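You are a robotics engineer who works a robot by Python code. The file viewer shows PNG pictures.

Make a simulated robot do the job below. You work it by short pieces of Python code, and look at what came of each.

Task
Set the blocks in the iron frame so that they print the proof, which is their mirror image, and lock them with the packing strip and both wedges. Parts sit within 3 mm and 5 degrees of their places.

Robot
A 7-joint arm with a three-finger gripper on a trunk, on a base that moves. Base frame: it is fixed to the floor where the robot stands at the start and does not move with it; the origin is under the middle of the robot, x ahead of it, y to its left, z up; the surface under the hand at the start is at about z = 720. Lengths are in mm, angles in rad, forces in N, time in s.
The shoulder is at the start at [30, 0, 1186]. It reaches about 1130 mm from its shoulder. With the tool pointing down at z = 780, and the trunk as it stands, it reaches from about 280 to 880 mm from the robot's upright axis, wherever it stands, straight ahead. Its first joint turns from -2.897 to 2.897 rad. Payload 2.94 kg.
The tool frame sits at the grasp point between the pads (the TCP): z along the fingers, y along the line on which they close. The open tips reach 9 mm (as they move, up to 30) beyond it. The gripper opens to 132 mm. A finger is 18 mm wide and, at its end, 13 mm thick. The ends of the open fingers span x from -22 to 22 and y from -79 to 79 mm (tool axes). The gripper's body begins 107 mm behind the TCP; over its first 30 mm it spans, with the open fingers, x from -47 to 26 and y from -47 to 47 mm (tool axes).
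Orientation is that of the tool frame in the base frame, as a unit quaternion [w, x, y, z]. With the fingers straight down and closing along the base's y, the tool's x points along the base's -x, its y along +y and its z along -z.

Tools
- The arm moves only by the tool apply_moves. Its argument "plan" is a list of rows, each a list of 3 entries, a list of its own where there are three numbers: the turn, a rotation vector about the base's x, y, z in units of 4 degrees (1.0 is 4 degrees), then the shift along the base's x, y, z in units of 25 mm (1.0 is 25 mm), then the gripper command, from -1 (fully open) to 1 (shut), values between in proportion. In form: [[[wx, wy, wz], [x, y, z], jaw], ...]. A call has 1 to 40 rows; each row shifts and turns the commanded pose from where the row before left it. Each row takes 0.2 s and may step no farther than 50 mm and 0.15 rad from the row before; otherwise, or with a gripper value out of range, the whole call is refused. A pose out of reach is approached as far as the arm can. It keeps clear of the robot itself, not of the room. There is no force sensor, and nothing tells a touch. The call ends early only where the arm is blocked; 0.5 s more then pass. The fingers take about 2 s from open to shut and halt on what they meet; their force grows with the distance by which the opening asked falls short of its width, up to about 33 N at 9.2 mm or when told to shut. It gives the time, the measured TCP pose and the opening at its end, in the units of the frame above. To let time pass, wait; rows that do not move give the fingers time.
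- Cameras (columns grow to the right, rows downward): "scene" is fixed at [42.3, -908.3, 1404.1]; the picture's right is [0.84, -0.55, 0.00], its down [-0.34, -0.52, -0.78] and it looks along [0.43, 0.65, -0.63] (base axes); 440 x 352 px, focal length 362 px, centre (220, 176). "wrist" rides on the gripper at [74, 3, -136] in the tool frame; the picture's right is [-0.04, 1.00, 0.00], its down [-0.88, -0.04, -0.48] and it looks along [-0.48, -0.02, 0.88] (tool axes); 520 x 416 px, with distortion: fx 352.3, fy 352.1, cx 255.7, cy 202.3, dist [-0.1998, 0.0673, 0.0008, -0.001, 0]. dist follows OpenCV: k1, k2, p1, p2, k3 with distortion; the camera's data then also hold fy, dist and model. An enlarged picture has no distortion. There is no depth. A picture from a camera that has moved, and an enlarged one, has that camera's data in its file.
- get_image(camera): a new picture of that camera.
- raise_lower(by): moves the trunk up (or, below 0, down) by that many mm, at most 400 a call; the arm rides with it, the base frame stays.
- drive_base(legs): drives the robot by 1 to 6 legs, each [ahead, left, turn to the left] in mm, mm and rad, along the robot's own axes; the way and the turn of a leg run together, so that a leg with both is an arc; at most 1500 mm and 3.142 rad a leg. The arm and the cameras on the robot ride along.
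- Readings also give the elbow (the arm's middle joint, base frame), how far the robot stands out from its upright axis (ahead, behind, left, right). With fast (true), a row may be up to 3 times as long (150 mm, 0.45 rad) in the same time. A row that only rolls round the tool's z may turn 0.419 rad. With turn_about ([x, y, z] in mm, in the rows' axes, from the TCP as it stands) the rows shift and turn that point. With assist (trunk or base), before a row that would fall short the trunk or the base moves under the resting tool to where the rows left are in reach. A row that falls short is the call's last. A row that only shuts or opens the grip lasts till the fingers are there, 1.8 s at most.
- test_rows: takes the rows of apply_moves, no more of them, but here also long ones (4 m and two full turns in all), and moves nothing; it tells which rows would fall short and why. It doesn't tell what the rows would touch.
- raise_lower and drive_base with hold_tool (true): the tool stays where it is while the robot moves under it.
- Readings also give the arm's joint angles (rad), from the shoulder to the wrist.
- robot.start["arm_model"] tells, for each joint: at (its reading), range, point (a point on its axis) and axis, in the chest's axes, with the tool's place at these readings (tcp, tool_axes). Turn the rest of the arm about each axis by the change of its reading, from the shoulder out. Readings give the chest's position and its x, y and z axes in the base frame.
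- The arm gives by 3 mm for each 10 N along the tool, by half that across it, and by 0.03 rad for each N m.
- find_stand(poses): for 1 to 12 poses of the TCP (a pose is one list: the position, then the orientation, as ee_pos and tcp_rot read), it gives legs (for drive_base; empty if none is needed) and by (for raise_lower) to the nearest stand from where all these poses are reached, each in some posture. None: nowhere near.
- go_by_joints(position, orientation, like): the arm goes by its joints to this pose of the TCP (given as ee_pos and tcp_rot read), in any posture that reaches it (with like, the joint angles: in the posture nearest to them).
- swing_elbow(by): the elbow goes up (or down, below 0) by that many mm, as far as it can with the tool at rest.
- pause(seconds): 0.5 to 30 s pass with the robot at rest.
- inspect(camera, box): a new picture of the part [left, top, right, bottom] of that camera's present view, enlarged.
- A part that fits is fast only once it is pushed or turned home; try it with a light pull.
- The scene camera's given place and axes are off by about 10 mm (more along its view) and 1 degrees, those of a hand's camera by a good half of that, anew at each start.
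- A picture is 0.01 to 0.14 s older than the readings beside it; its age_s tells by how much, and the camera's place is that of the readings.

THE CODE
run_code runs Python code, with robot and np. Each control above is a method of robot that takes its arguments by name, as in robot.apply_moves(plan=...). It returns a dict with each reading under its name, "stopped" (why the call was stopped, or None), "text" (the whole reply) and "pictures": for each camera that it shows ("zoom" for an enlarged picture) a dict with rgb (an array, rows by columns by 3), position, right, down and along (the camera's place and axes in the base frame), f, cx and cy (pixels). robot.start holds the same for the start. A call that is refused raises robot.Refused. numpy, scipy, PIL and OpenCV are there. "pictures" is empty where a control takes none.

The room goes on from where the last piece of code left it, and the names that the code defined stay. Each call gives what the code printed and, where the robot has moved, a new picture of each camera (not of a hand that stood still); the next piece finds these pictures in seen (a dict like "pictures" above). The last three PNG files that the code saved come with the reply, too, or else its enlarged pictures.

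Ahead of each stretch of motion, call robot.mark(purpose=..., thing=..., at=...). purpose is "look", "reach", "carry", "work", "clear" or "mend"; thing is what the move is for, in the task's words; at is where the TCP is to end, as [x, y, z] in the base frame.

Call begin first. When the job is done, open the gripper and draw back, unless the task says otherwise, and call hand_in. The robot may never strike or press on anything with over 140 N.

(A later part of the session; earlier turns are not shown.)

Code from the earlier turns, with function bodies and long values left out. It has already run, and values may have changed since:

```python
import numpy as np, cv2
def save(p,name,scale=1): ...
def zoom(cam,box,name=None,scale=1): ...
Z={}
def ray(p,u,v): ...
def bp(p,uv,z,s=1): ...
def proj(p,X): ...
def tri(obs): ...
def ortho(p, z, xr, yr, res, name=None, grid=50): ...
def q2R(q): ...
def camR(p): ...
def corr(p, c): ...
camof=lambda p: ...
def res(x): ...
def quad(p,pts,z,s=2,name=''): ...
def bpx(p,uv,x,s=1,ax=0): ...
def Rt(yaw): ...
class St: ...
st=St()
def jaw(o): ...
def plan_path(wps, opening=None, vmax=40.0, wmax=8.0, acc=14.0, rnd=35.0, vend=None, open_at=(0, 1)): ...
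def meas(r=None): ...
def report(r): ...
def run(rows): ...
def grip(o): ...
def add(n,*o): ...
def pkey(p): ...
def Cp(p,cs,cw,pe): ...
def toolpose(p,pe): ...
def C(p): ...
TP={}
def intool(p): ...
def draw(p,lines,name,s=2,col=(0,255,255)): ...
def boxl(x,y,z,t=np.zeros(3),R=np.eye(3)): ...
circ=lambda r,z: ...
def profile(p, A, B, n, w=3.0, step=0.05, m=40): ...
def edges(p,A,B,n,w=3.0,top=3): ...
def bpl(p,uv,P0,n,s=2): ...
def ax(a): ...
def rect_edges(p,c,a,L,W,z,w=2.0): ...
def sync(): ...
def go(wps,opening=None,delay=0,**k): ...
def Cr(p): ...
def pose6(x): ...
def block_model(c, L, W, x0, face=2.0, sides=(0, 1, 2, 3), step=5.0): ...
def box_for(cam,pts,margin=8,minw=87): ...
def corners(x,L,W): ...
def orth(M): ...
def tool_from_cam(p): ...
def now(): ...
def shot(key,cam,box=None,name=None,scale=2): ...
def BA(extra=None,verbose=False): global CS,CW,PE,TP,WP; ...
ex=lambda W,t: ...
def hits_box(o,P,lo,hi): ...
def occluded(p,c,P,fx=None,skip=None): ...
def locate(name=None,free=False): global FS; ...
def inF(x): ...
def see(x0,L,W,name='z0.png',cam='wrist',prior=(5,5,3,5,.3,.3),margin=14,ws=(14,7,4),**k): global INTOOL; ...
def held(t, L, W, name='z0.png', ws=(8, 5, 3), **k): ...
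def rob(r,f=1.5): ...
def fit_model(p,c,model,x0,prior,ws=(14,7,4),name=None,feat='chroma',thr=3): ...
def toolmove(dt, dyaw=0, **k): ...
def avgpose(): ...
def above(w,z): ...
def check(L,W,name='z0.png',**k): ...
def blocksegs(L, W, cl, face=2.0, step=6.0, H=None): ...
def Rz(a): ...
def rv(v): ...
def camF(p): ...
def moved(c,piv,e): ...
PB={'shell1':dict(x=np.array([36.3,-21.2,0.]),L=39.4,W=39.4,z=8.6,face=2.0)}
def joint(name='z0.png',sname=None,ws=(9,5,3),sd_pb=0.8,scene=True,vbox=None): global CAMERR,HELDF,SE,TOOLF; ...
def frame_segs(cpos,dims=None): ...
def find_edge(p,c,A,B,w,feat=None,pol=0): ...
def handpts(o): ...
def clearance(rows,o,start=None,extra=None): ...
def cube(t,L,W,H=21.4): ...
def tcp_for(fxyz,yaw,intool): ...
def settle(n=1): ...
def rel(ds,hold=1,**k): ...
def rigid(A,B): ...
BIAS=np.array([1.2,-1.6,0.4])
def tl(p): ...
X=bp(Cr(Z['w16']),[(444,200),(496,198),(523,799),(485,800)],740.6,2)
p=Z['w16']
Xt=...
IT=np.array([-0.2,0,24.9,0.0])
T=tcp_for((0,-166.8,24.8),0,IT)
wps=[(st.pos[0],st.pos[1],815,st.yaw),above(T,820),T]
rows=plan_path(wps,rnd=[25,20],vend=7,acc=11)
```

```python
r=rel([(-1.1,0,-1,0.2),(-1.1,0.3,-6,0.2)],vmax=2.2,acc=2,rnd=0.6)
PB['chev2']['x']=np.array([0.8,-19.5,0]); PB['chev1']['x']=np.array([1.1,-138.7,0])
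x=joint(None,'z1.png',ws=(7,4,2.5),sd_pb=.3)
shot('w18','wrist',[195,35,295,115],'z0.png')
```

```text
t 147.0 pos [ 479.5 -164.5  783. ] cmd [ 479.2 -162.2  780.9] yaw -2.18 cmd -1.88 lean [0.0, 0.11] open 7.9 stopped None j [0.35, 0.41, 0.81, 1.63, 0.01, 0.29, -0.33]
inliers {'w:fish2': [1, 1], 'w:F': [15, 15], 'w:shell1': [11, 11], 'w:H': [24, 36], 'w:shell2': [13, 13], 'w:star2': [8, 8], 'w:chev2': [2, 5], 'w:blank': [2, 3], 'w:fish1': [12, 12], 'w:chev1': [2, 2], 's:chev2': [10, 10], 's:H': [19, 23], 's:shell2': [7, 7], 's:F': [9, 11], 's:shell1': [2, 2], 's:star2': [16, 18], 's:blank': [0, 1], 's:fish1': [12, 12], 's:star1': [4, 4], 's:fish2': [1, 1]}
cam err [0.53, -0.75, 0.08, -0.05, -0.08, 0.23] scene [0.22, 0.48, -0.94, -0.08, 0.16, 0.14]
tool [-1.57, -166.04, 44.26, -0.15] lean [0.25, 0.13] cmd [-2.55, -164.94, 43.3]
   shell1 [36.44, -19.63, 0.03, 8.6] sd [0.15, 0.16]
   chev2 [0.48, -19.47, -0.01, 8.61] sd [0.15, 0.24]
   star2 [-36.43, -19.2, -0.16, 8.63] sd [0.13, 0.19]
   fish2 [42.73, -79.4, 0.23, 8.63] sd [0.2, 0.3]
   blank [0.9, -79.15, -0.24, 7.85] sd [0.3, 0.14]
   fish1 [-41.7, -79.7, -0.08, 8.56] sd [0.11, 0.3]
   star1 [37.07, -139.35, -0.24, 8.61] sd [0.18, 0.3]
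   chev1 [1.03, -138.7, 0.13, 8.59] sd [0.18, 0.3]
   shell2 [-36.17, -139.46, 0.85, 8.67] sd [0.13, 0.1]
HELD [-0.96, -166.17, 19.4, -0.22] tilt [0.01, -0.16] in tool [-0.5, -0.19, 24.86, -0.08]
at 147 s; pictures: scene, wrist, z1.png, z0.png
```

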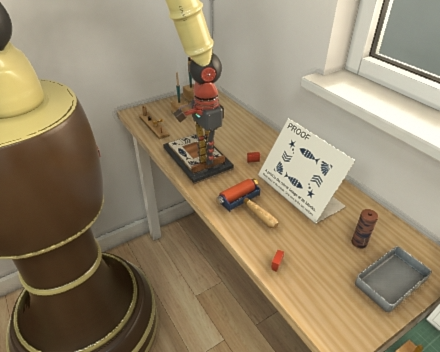

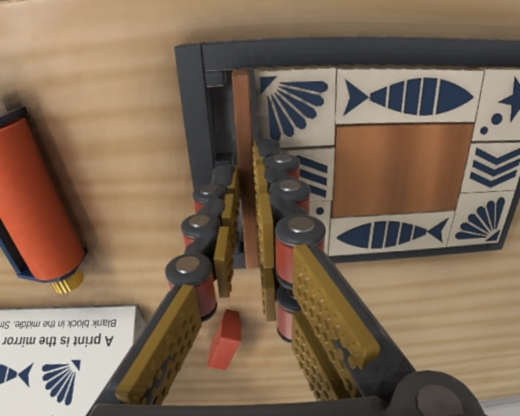

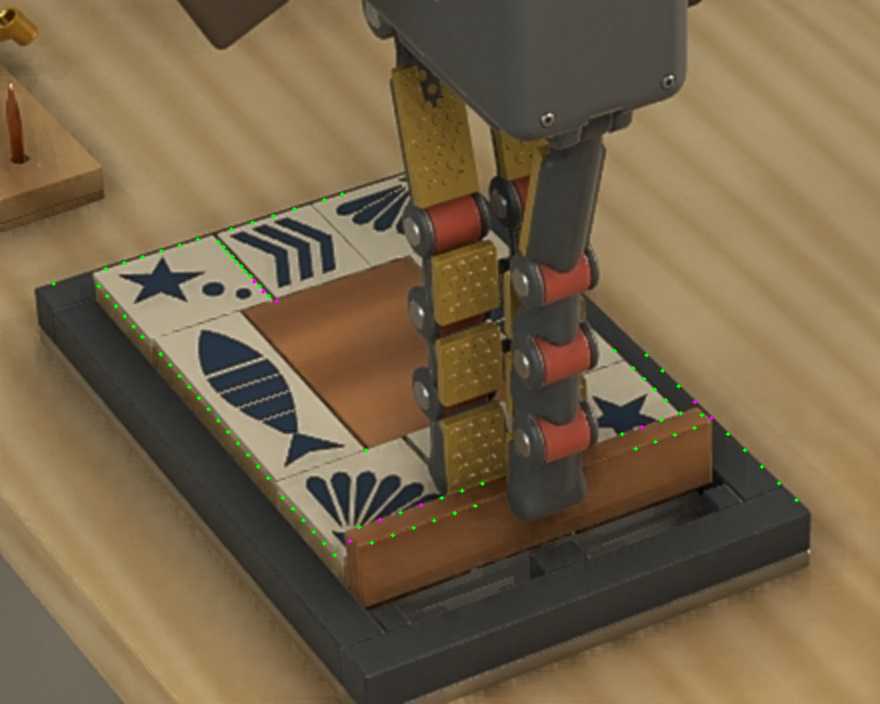

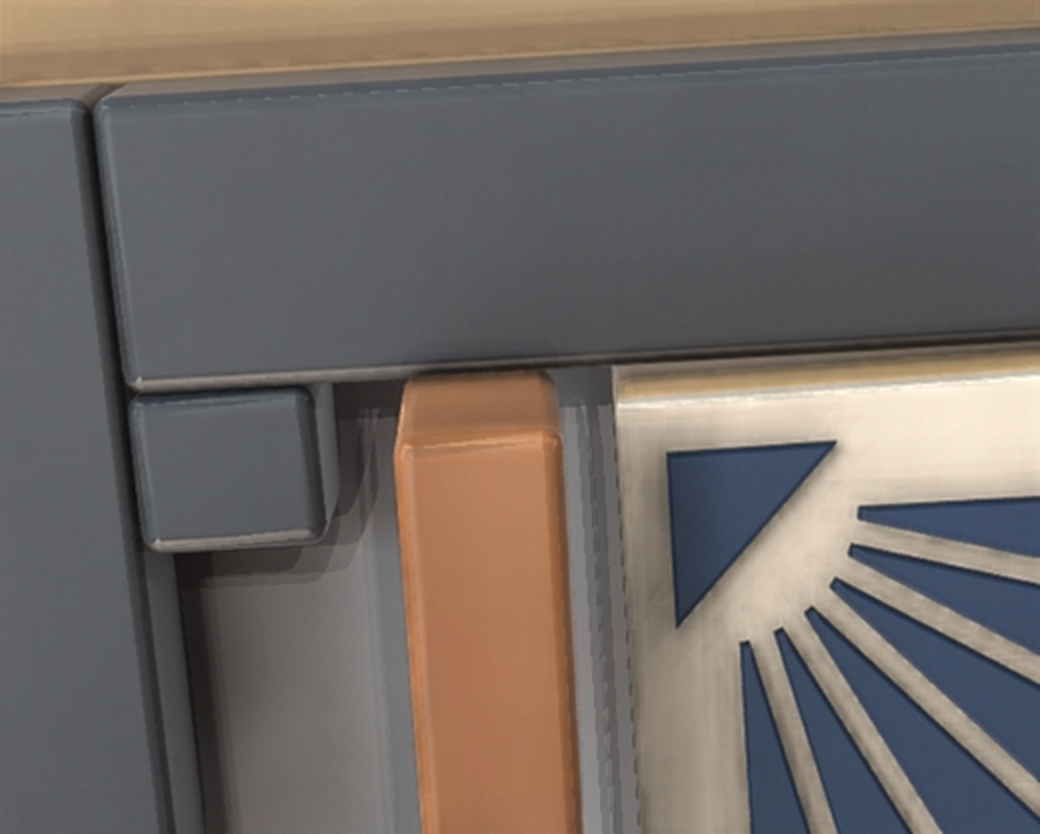

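```python
r=rel([(0.7,1.5,-3.8,0.1),(0.8,3.7,-4.3,0.1)],vmax=2.5,acc=2,rnd=1)
x=joint('z0.png','z1.png',ws=(7,4,2.5),sd_pb=.3,vbox=[100,20,460,308])
```

```text
t 148.1 pos [ 480.2 -159.4  779.4] cmd [ 480.1 -158.5  776.6] yaw -2.18 cmd -1.78 lean [0.0, 0.11] open 7.9 stopped None j [0.35, 0.41, 0.81, 1.63, 0.01, 0.29, -0.32]
inliers {'w:F': [16, 16], 'w:shell1': [11, 11], 'w:H': [21, 36], 'w:shell2': [11, 11], 'w:star2': [8, 8], 'w:chev2': [4, 4], 'w:fish1': [15, 15], 'w:blank': [5, 5], 'w:chev1': [2, 2], 's:chev2': [4, 8], 's:H': [19, 23], 's:shell2': [6, 7], 's:F': [11, 11], 's:shell1': [1, 1], 's:star2': [16, 16], 's:blank': [3, 3], 's:fish1': [12, 15], 's:star1': [4, 4]}
cam err [0.32, 0.72, -0.09, 0.13, 0.05, 0.21] scene [0.48, 1.18, -1.21, -0.12, 0.19, 0.16]
tool [-1.17, -162.68, 40.2, -0.05] lean [0.05, 0.22] cmd [-1.75, -161.24, 39.0]
   shell1 [36.46, -19.65, -0.05, 8.61] sd [0.15, 0.16]
   chev2 [-0.02, -19.32, -0.21, 8.63] sd [0.15, 0.24]
   star2 [-36.35, -19.06, 0.02, 8.66] sd [0.12, 0.19]
   fish2 [42.73, -79.4, 0.23, 8.6] sd [0.3, 0.3]
   blank [0.98, -79.36, 0.07, 7.82] sd [0.17, 0.14]
   fish1 [-41.51, -79.7, -0.13, 8.58] sd [0.11, 0.3]
   star1 [37.15, -139.35, -0.2, 8.62] sd [0.18, 0.3]
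   chev1 [0.47, -138.71, 0.91, 8.55] sd [0.2, 0.3]
   shell2 [-36.03, -139.14, -0.05, 8.66] sd [0.13, 0.11]
HELD [-0.98, -162.74, 15.71, -0.25] tilt [-0.01, -0.23] in tool [-0.17, -0.15, 24.49, -0.21]
at 148 s; pictures: scene, wrist, z0.png, z1.png
```

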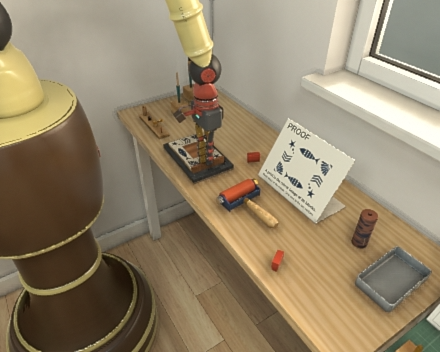

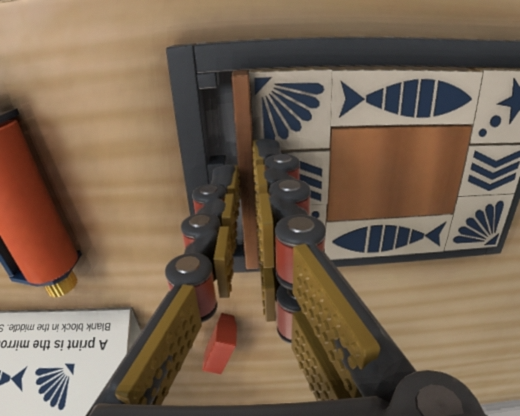

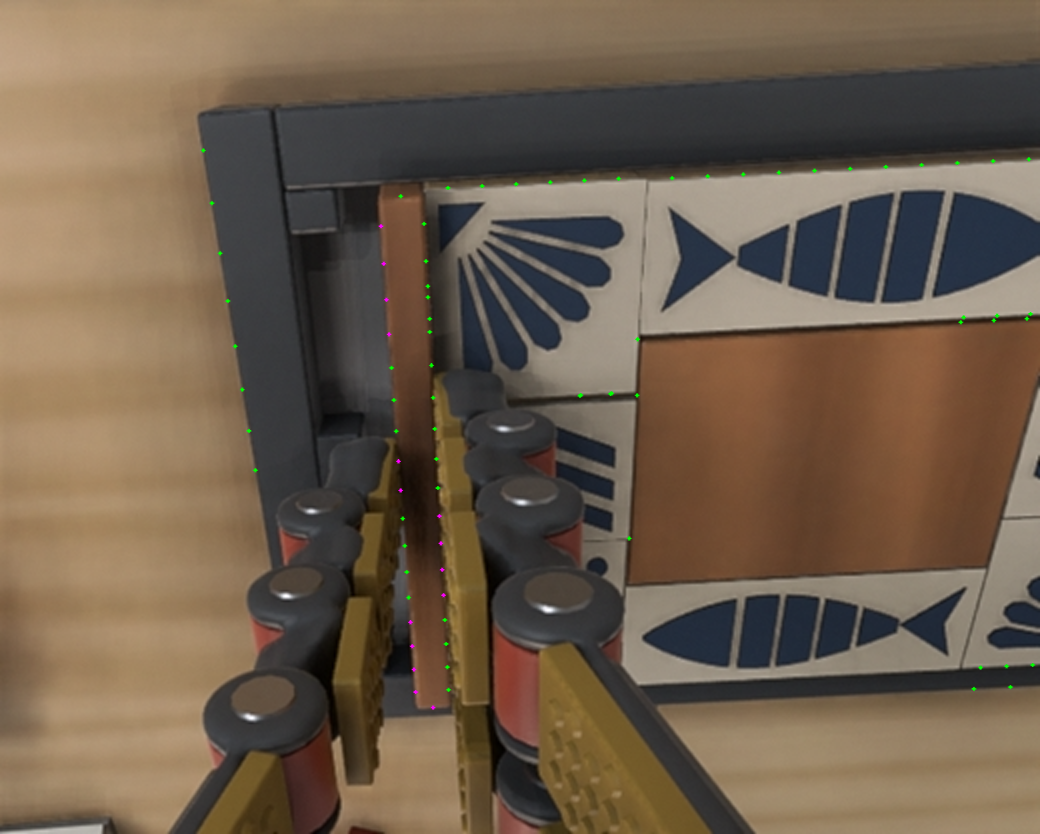

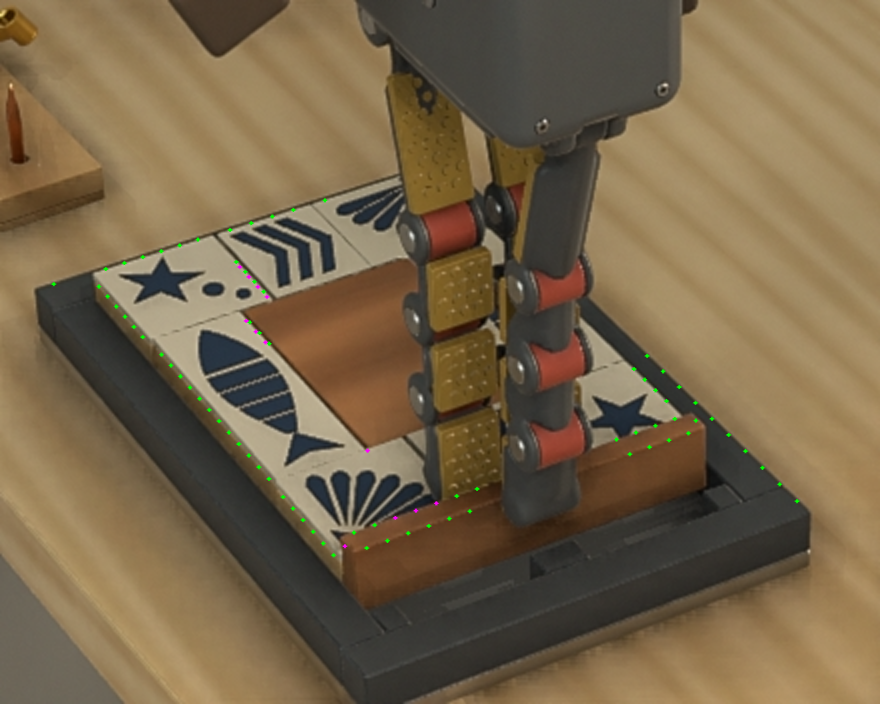

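```python
robot.mark(purpose='clear',thing='packing strip',at=[480,-158.5,810])
r=run([[[0,0,0],[0.4/25,0,-0.7/25],jaw(st.open)]]+settle(1)+[[[0,0,0],[0,0,0],jaw(9.5)]])
PB['strip']=dict(x=np.array([-0.8,-162.8,-0.1]),L=110.1,W=7.2,z=8.4,face=0.3,H=21.2,sdz=2); HB=None
PB['chev2']['x']=np.array([0.8,-19.5,0]); PB['chev1']['x']=np.array([1.1,-138.7,0])
x=joint('z0.png','z1.png',ws=(7,4,2.5),sd_pb=.4,vbox=[100,20,460,308]); PB['strip']['sdz']=.15
```

```text
t 149.6 pos [ 480.6 -160.   777.3] cmd [ 480.5 -158.5  775.9] yaw -1.95 cmd -1.78 lean [-0.23, 0.23] open 12.4 stopped None j [0.34, 0.42, 0.81, 1.62, 0.01, 0.3, -0.32]
inliers {'w:F': [17, 17], 'w:shell1': [11, 11], 'w:strip': [14, 19], 'w:shell2': [8, 8], 'w:star2': [11, 12], 'w:chev2': [4, 4], 'w:fish1': [16, 16], 'w:blank': [2, 2], 'w:chev1': [1, 1], 's:chev2': [10, 10], 's:shell2': [6, 7], 's:F': [11, 11], 's:shell1': [1, 1], 's:star2': [17, 18], 's:blank': [0, 1], 's:strip': [11, 12], 's:fish1': [13, 13], 's:star1': [6, 6]}
cam err [0.71, 0.3, 0.22, 0.13, -0.12, 0.17] scene [0.46, 1.37, -1.3, -0.14, 0.18, 0.18]
tool [-0.47, -162.09, 39.51, 0.01] lean [-0.01, 0.32] cmd [-1.35, -161.22, 38.3]
   shell1 [36.4, -19.71, -0.02, 8.6] sd [0.16, 0.17]
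   chev2 [0.45, -19.3, -0.11, 8.64] sd [0.14, 0.28]
   star2 [-36.46, -18.92, -0.06, 8.63] sd [0.13, 0.19]
   fish2 [42.73, -79.4, 0.23, 8.6] sd [0.4, 0.4]
   blank [0.98, -79.33, 0.03, 7.85] sd [0.4, 0.23]
   fish1 [-41.48, -79.37, 0.02, 8.61] sd [0.11, 0.19]
   star1 [37.12, -139.35, -0.12, 8.6] sd [0.17, 0.4]
   chev1 [0.57, -138.71, 0.56, 8.57] sd [0.24, 0.4]
   shell2 [-35.8, -138.76, -0.09, 8.65] sd [0.13, 0.16]
   strip [-0.45, -163.55, -0.02, 8.55] sd [0.17, 0.08]
at 150 s; pictures: scene, wrist, z0.png, z1.png
```

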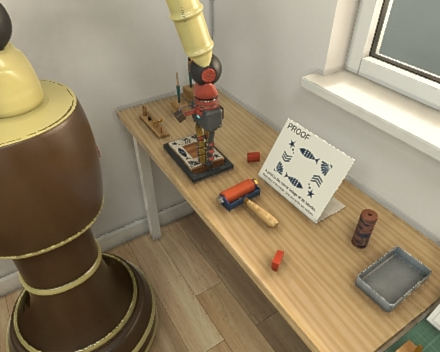

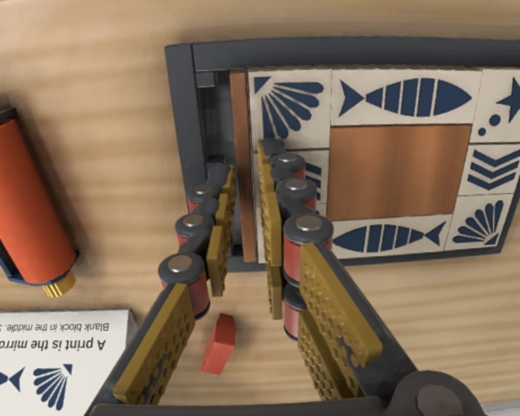

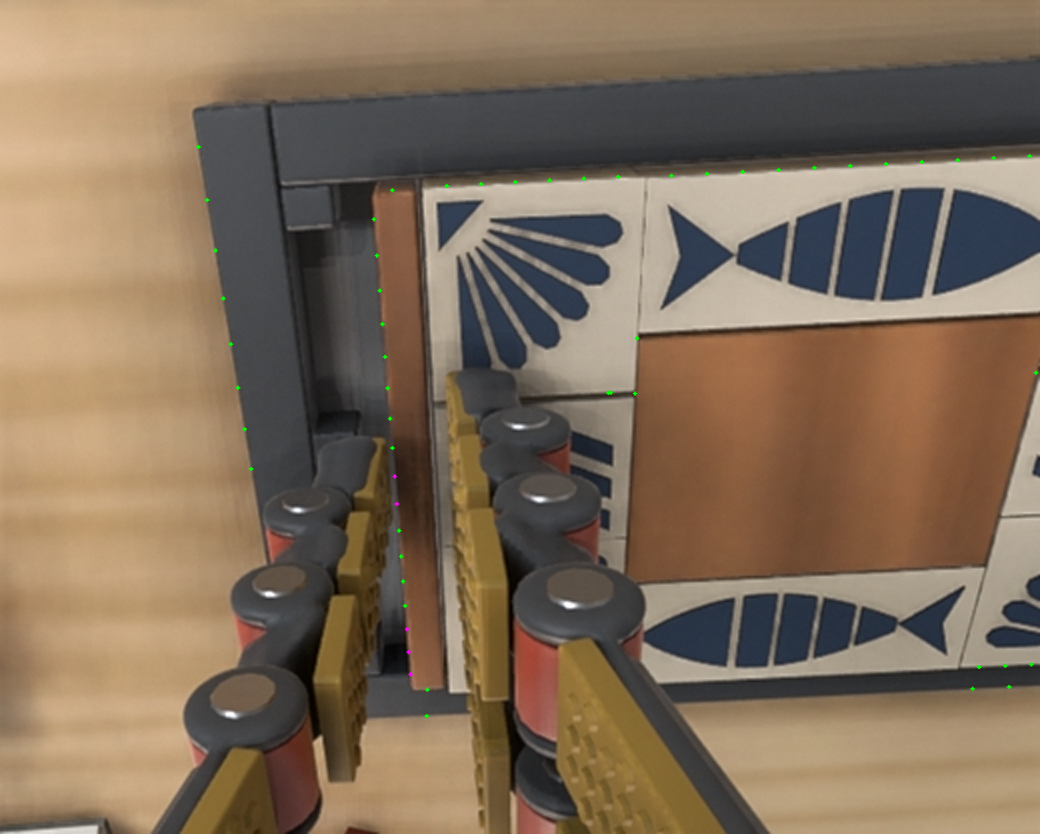

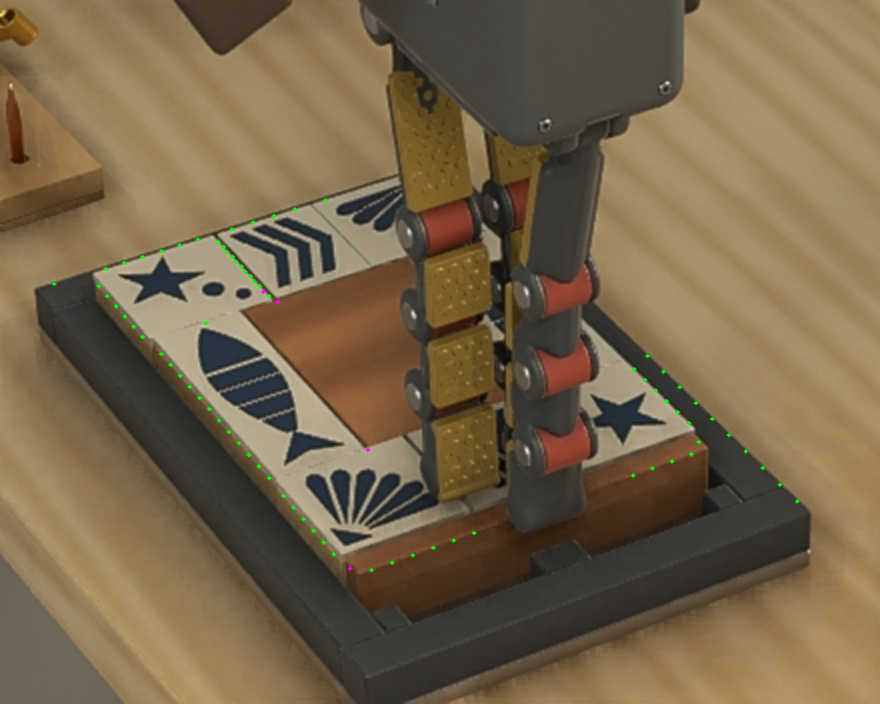

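```python
import inspect
shot('s_now','scene',None,'s0.png')
shot('w_now','wrist',None,'w0.png')
```

```text
at 150 s; pictures: s0.png, w0.png
```

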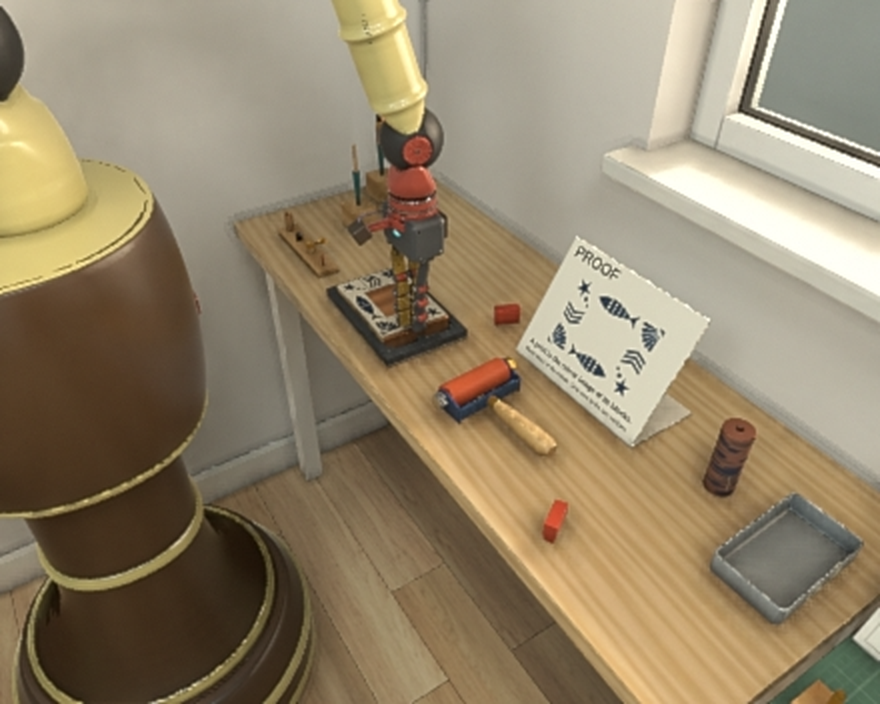

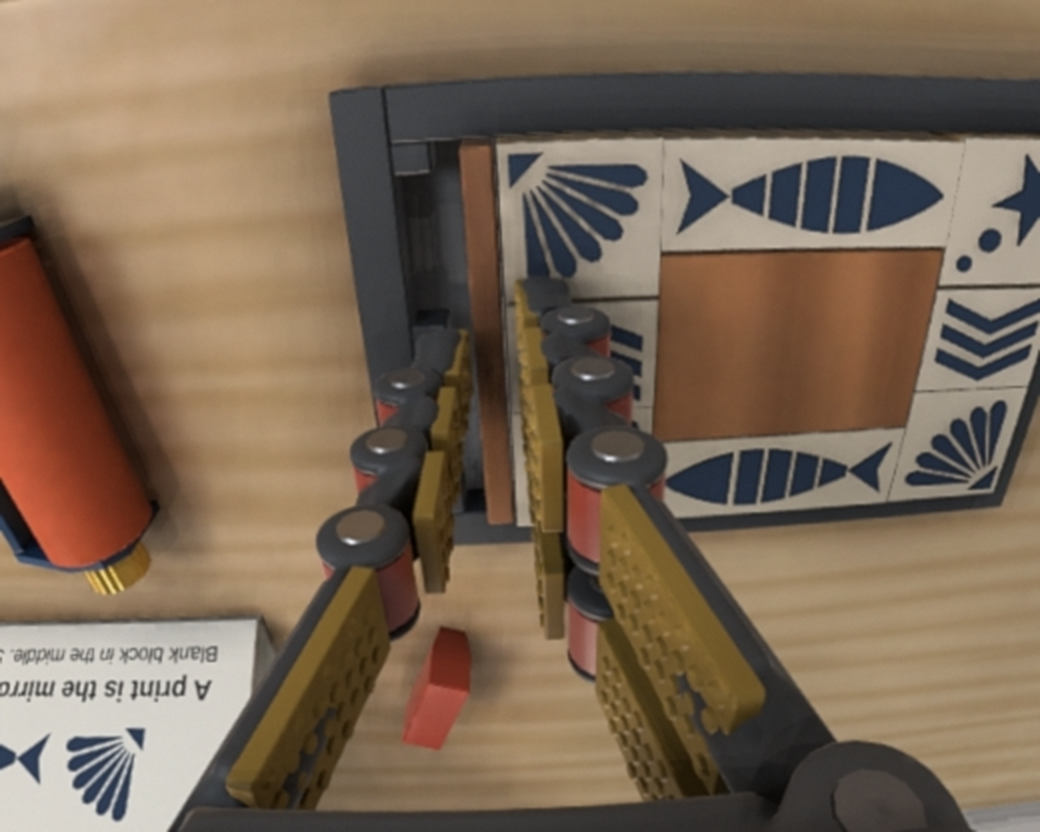

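```python
shot('w1w','wrist',[175,300,265,372],'z0.png')
shot('w1s','scene',[235,143,272,172],'z1.png')
shot('w2s','scene',[257,244,297,276],'z2.png')
```

```text
at 150 s; pictures: z0.png, z1.png, z2.png
```

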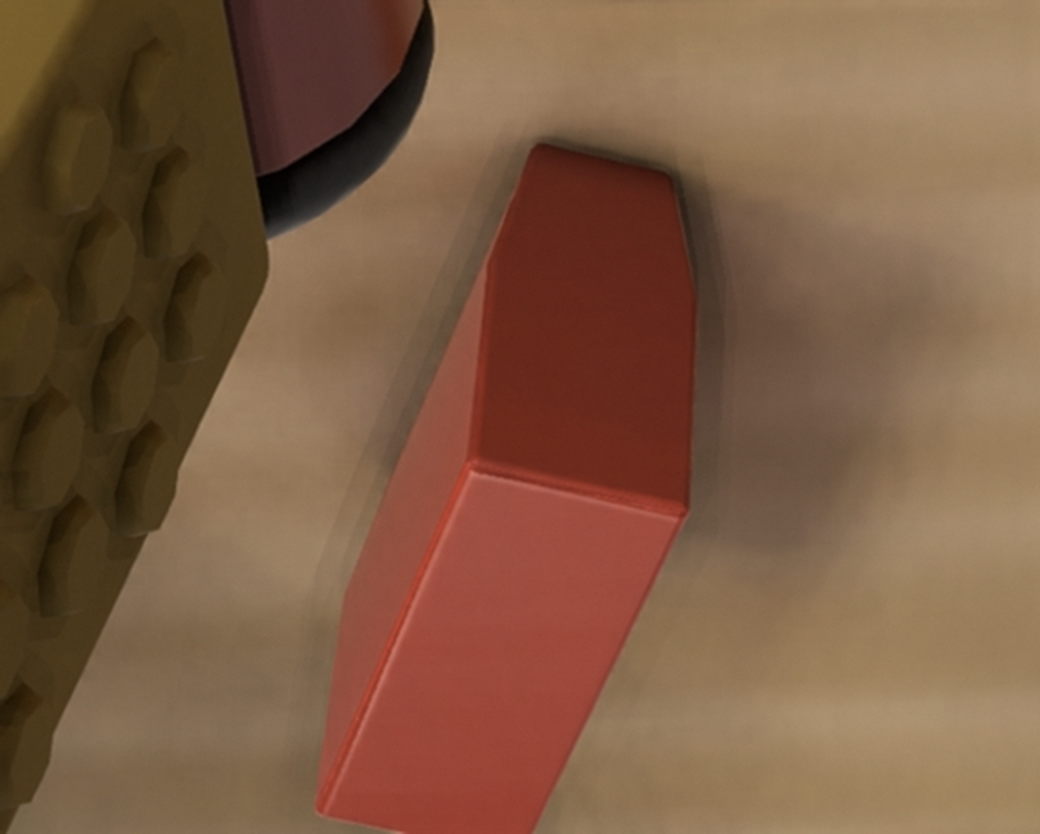

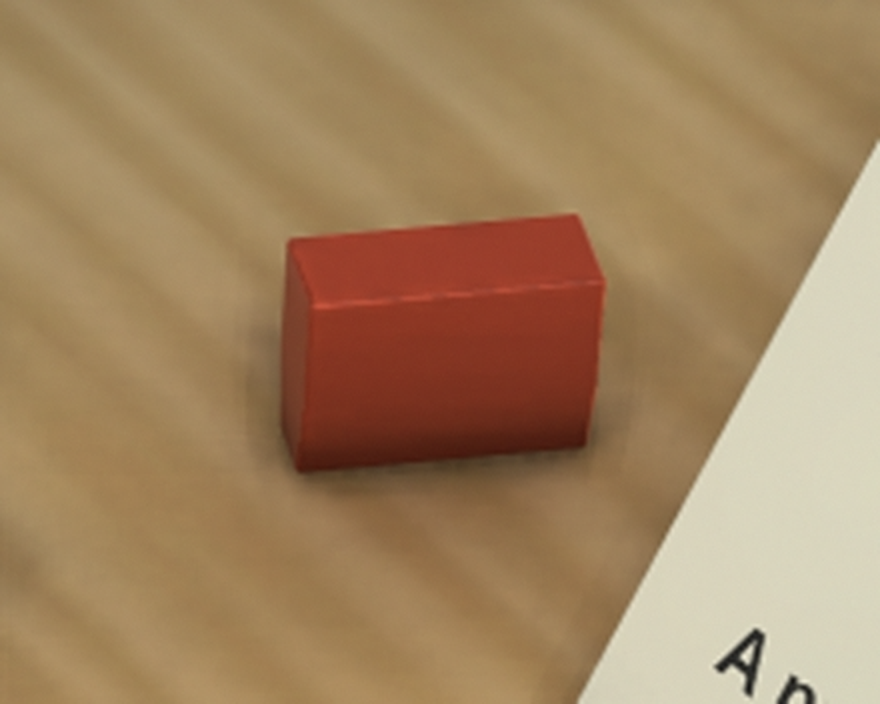

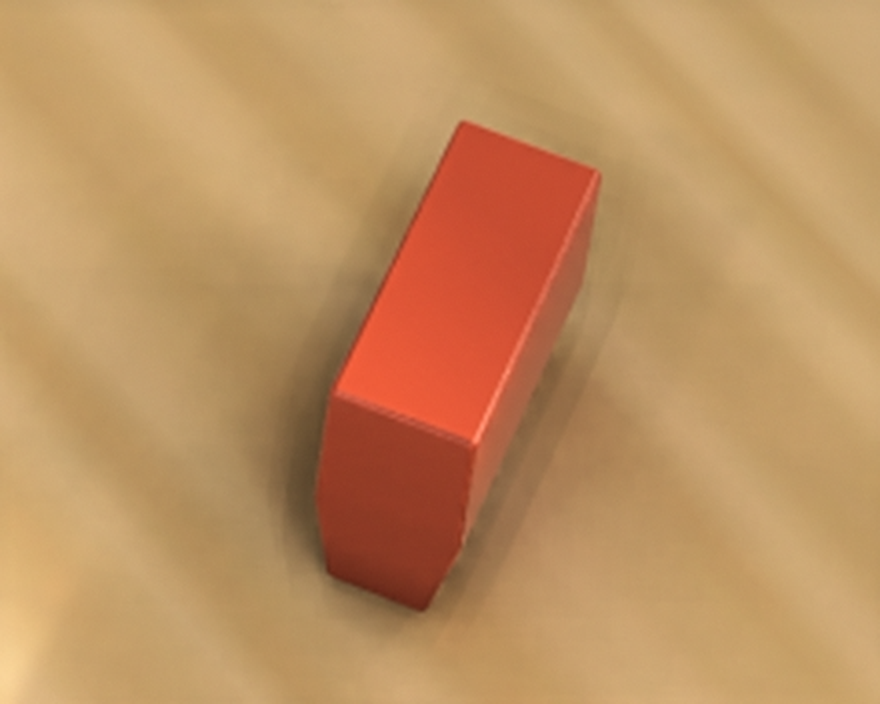

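```python
p=shot('w1w','wrist',[175,305,275,385],'z1.png')
W1=see([627.3,-196.8,748.3,-24],39.2,15.3,'z0.png',prior=(5,5,1.0,5,.3,.3),ws=(14,7,4),face=0.3)
T=np.r_[W1[:2]-BIAS[:2],748.3+30.6-5.8+18,W1[3]-0.3]
print(T)
wps=[np.r_[st.pos[:2],818,st.yaw],above(T,818),T]
rows=plan_path(wps,rnd=[22,15])
clearance(rows,27)
print(len(rows)); print(robot.test_rows(plan=rows)['text'])
```

```text
seen [630.88, -197.4, 743.9, -24.17, 0.11, 0.59] (18, 18) in tool [-151.48, -32.72, 32.52, -22.24]
[ 629.7 -195.8  791.1  -24.5]
{'card': (9.0, [630.0, -196.0, 791.0])}
9
every row is in reach
at 150 s; pictures: scene, wrist, z1.png, z0.png
```

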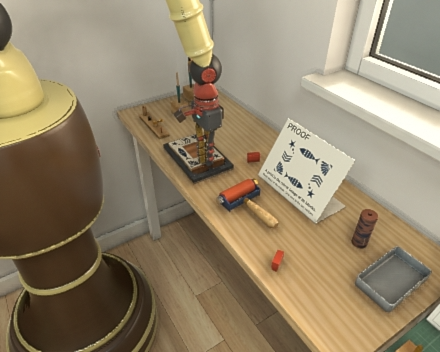

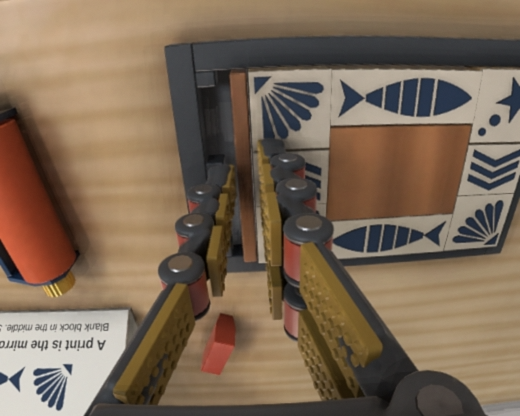

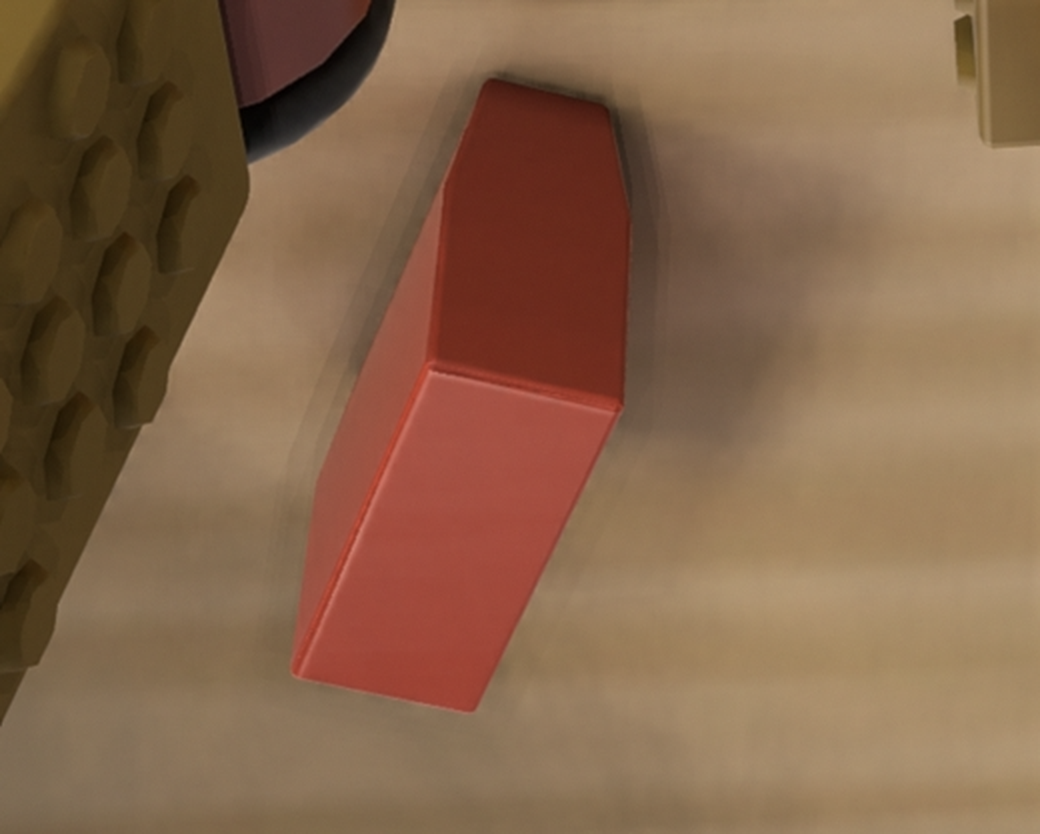

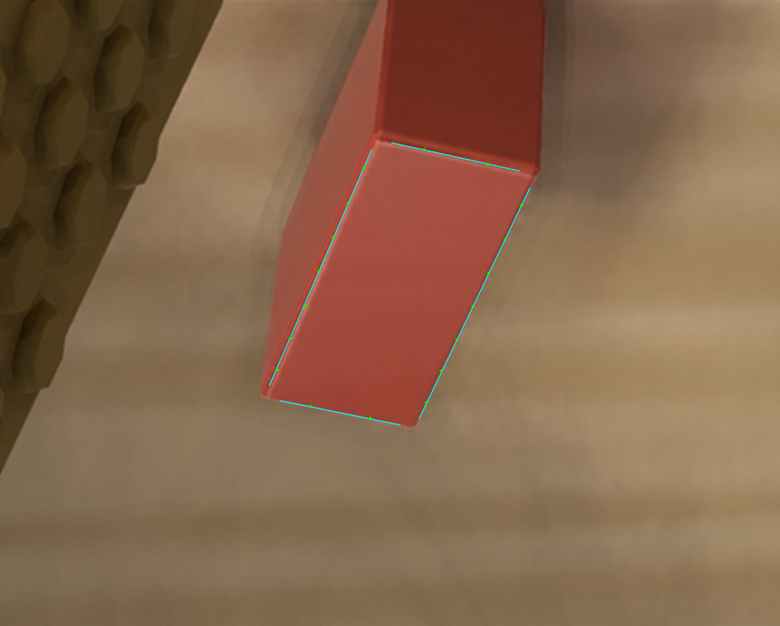

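```python
shot('cw','wrist',[20,296,170,416],'z0.png')
shot('cs','scene',[250,108,345,184],'z1.png')
shot('gs','scene',[165,85,245,149],'z2.png')
print(list(Z.keys()))
```

```text
['a', 'b', 'c', 'd', 'e', 'f', 'g', 'h', 'i', 'j', 'k', 'l', 'm', 'n', 'o', 's1a', 's1b', 's1c', 'w1a', 'w1b', 'w1c', 's1d', 'w1d', 'w1e', 's1f', 's1g', 'w1f', 'h2', 'w1g', 'w2a', 's2a', 'w2b', 'w2c', 'tmp', 'w3a', 's3a', 'w3b', 'w3c', 'w3d', 'full', 't', 's4a', 's5a', 'w5a', 'w6a', 'w6b', 's7a', 'w7a', 'fulls', 'vwrist', 'vscene', 'c2', 'w7b', 'w7c', 'w7d', 's8a', 'w8full', 'w9s', 'w10w', 'w11', 'w12', 's12', 'w12b', 's13', 'w14', 'w15', 'w16', 'w16b', 's16', 'w17', 's17', 'w18', 's_now', 'w_now', 'w1w', 'w1s', 'w2s', 'cw', 'cs', 'gs']
at 150 s; pictures: z0.png, z1.png, z2.png
```

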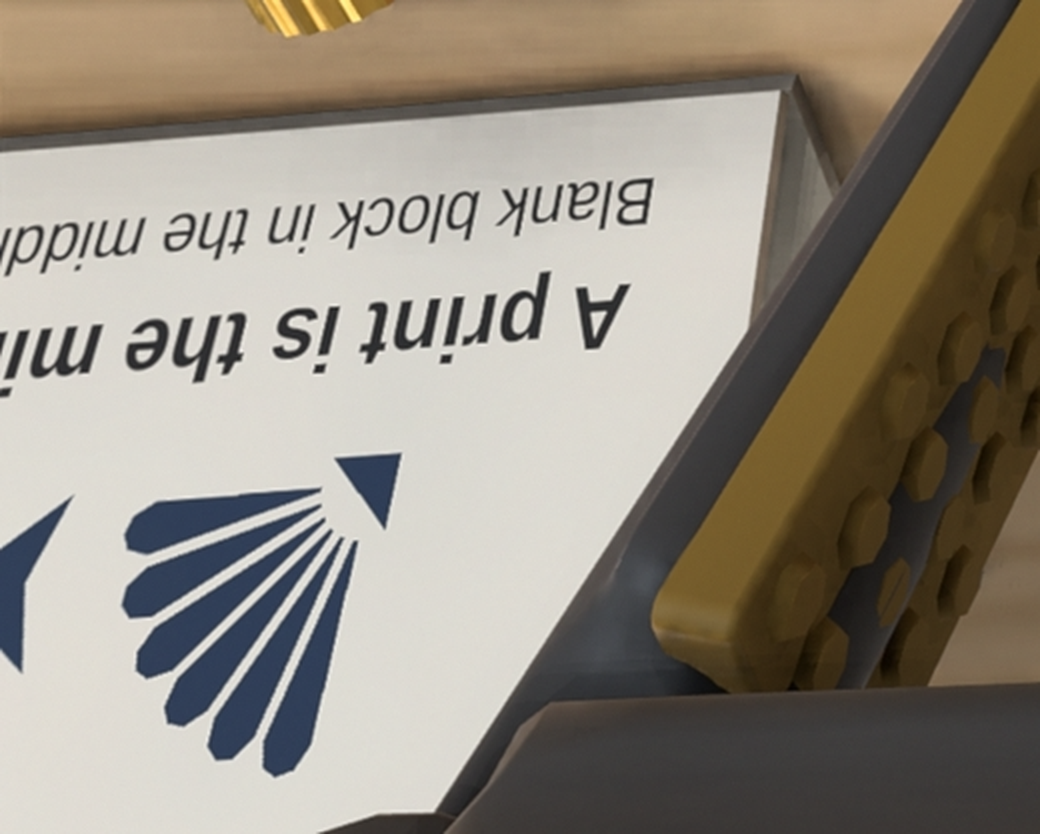

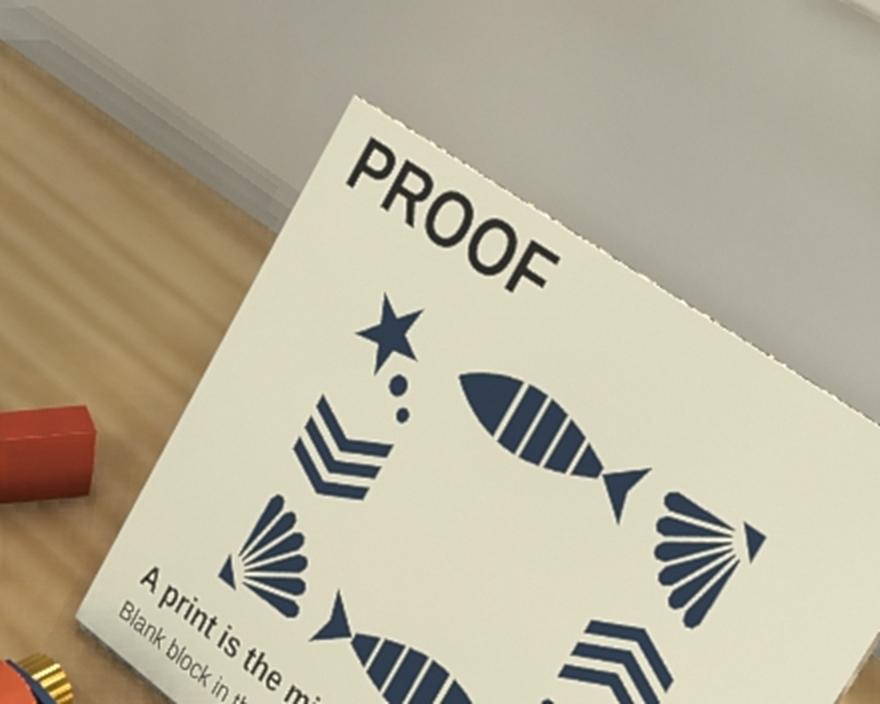

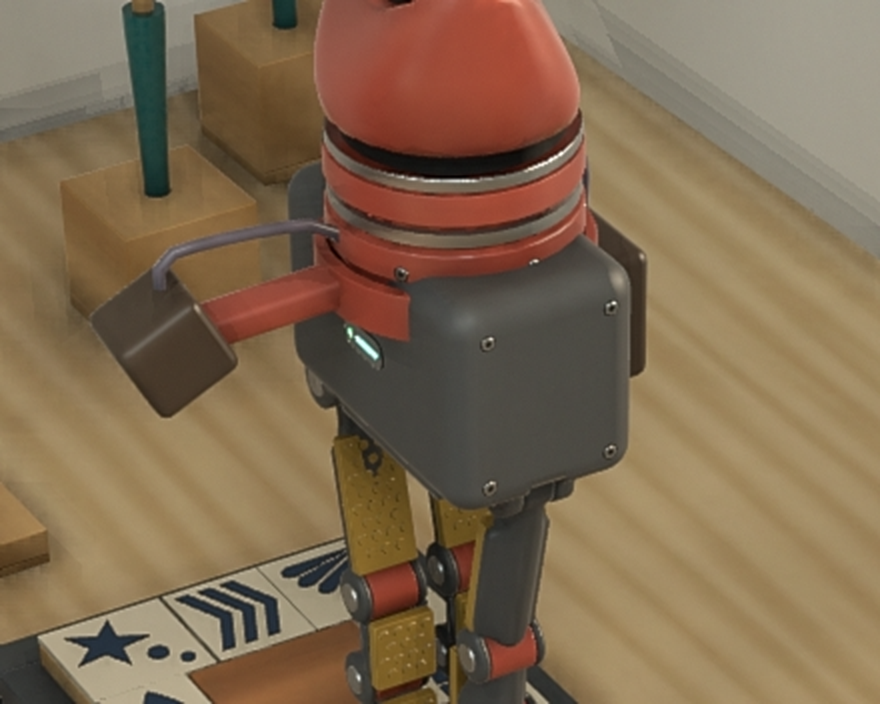

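```python
cw,cs=Cr(Z['cw']),Cr(Z['cs'])
A,e=tri([(cw,(781,92),2),(cs,(76,619),2)]); print(A,e)
print(tri([(cw,(401,454),2),(cs,(220,574),2)]),tri([(cw,(385,529),2),(cs,(232,556),2)]),tri([(cw,(73,495),2),(cs,(339,591),2)]))
B=bpx(cs,[(355,95)],A[1],2,ax=1)[0]; print('top',B)
Tg=np.array([627.3,-196.8,772,-24.5])
Q=handpts(27)@Rt(Tg[3]).T+Tg[:3]
E=A+np.linspace(0,1,80)[:,None]*(B-A)
for dz in (0,10,20,40):
    d=np.linalg.norm((Q+[0,0,dz])[:,None]-E[None],axis=2); print(dz,d.min().round(1))
print('sill: hand max x',Q[:,0].max())
```

```text
[ 594.9 -264.1  722.6] [0.54, 0.54]
(array([ 615.9, -305.9,  759. ]), [1.32, 1.32]) (array([ 620.1, -306.3,  765.4]), [0.68, 0.68]) (array([ 623. , -346.3,  766.8]), [9.76, 9.76])
top [ 688.8 -264.1  888.4]
0 28.5
10 32.3
20 32.4
40 34.9
sill: hand max x 689.5587621360407
at 150 s; pictures: none, as the robot has not moved
```

```python
T=np.r_[np.array([627.6,-196.8])-BIAS[:2],790,-24.4]
robot.mark(purpose='reach',thing='first wedge',at=[float(T[0]),float(T[1]),773.0])
r=go([np.r_[st.pos[:2],812,st.yaw],above(T,812),T],opening=27,delay=2,rnd=[20,20],vend=8)
p=shot('w1h','wrist',[170,130,340,266],'z1.png')
W1=see([627.6,-196.8,748.3,-24.1],39.2,15.3,'z0.png',prior=(5,5,0.7,5,.3,.3),ws=(14,7,4),face=0.3)
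```

```text
t 151.7 pos [ 626.7 -194.7  790. ] cmd [ 626.4 -195.2  790. ] yaw -24.60 cmd -24.40 lean [0.14, 0.09] open 27.3 stopped None j [0.32, 0.67, 0.62, 1.28, 0.01, 0.56, 0.1]
seen [627.31, -195.71, 750.04, -24.37, -0.08, 0.02] (16, 18) in tool [-0.23, -1.2, 39.85, 0.08]
at 152 s; pictures: scene, wrist, z1.png, z0.png
```

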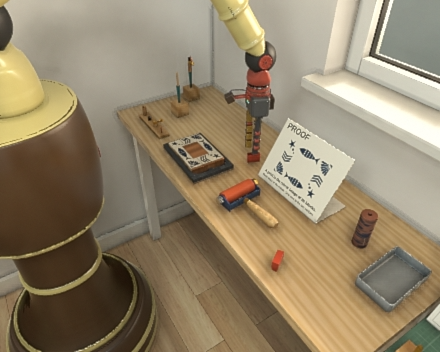

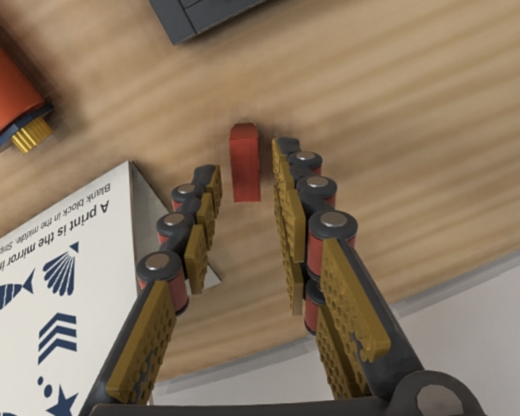

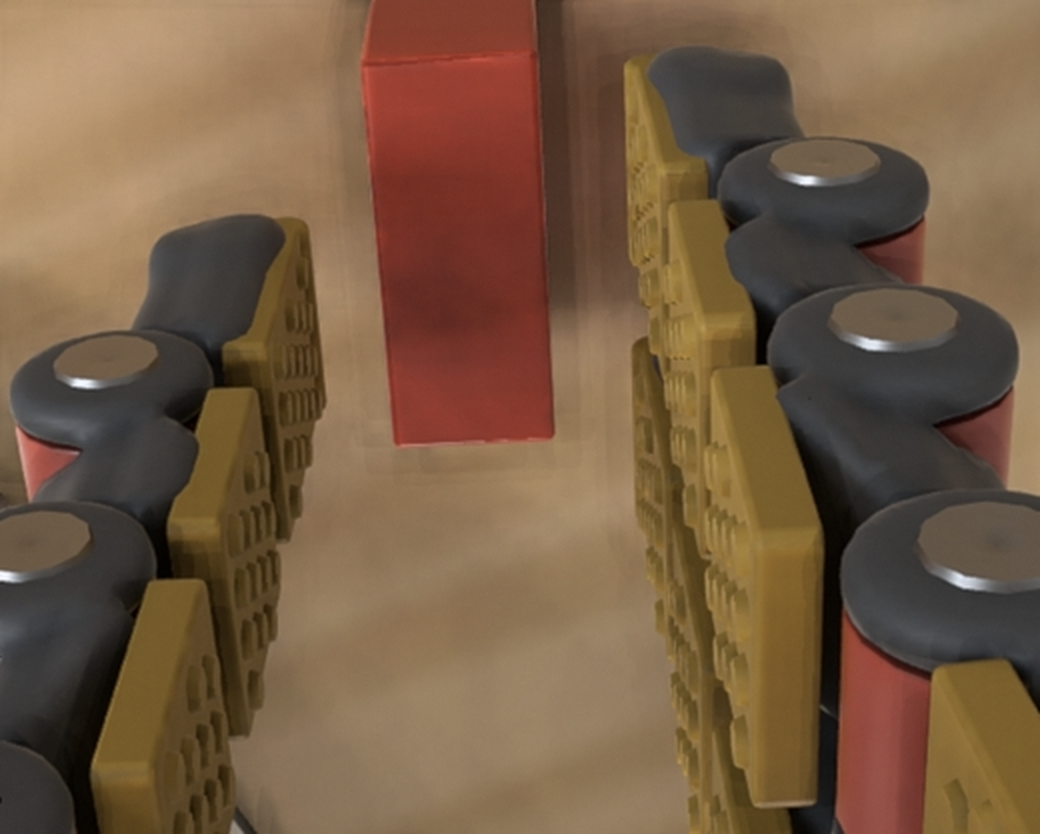

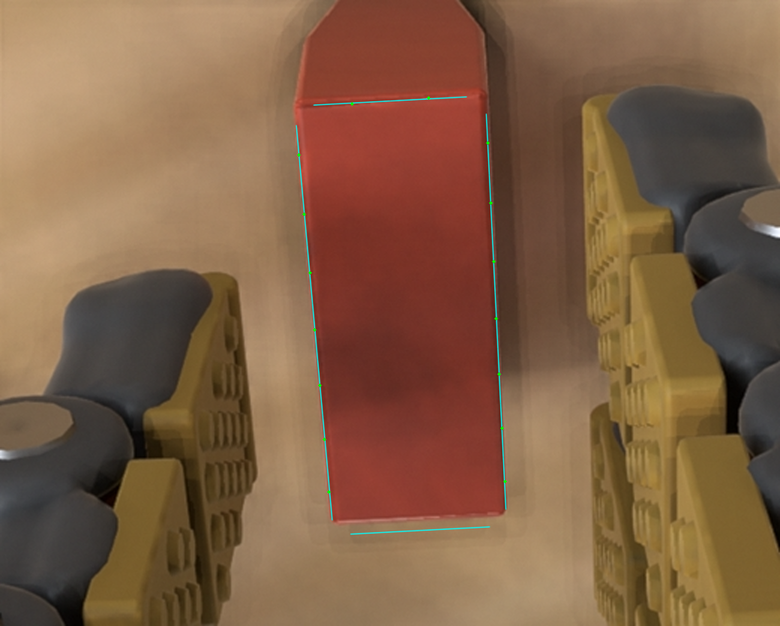

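```python
shot('w1h','wrist',[185,112,305,208],'z0.png')
shot('s1h','scene',[235,138,272,168],'z1.png')
print(st.last['ee_pos'], Z['w1h']['ee'])
```

```text
[626.7, -194.7, 790.0] [ 627.5 -194.6  789.9]
at 152 s; pictures: z0.png, z1.png
```

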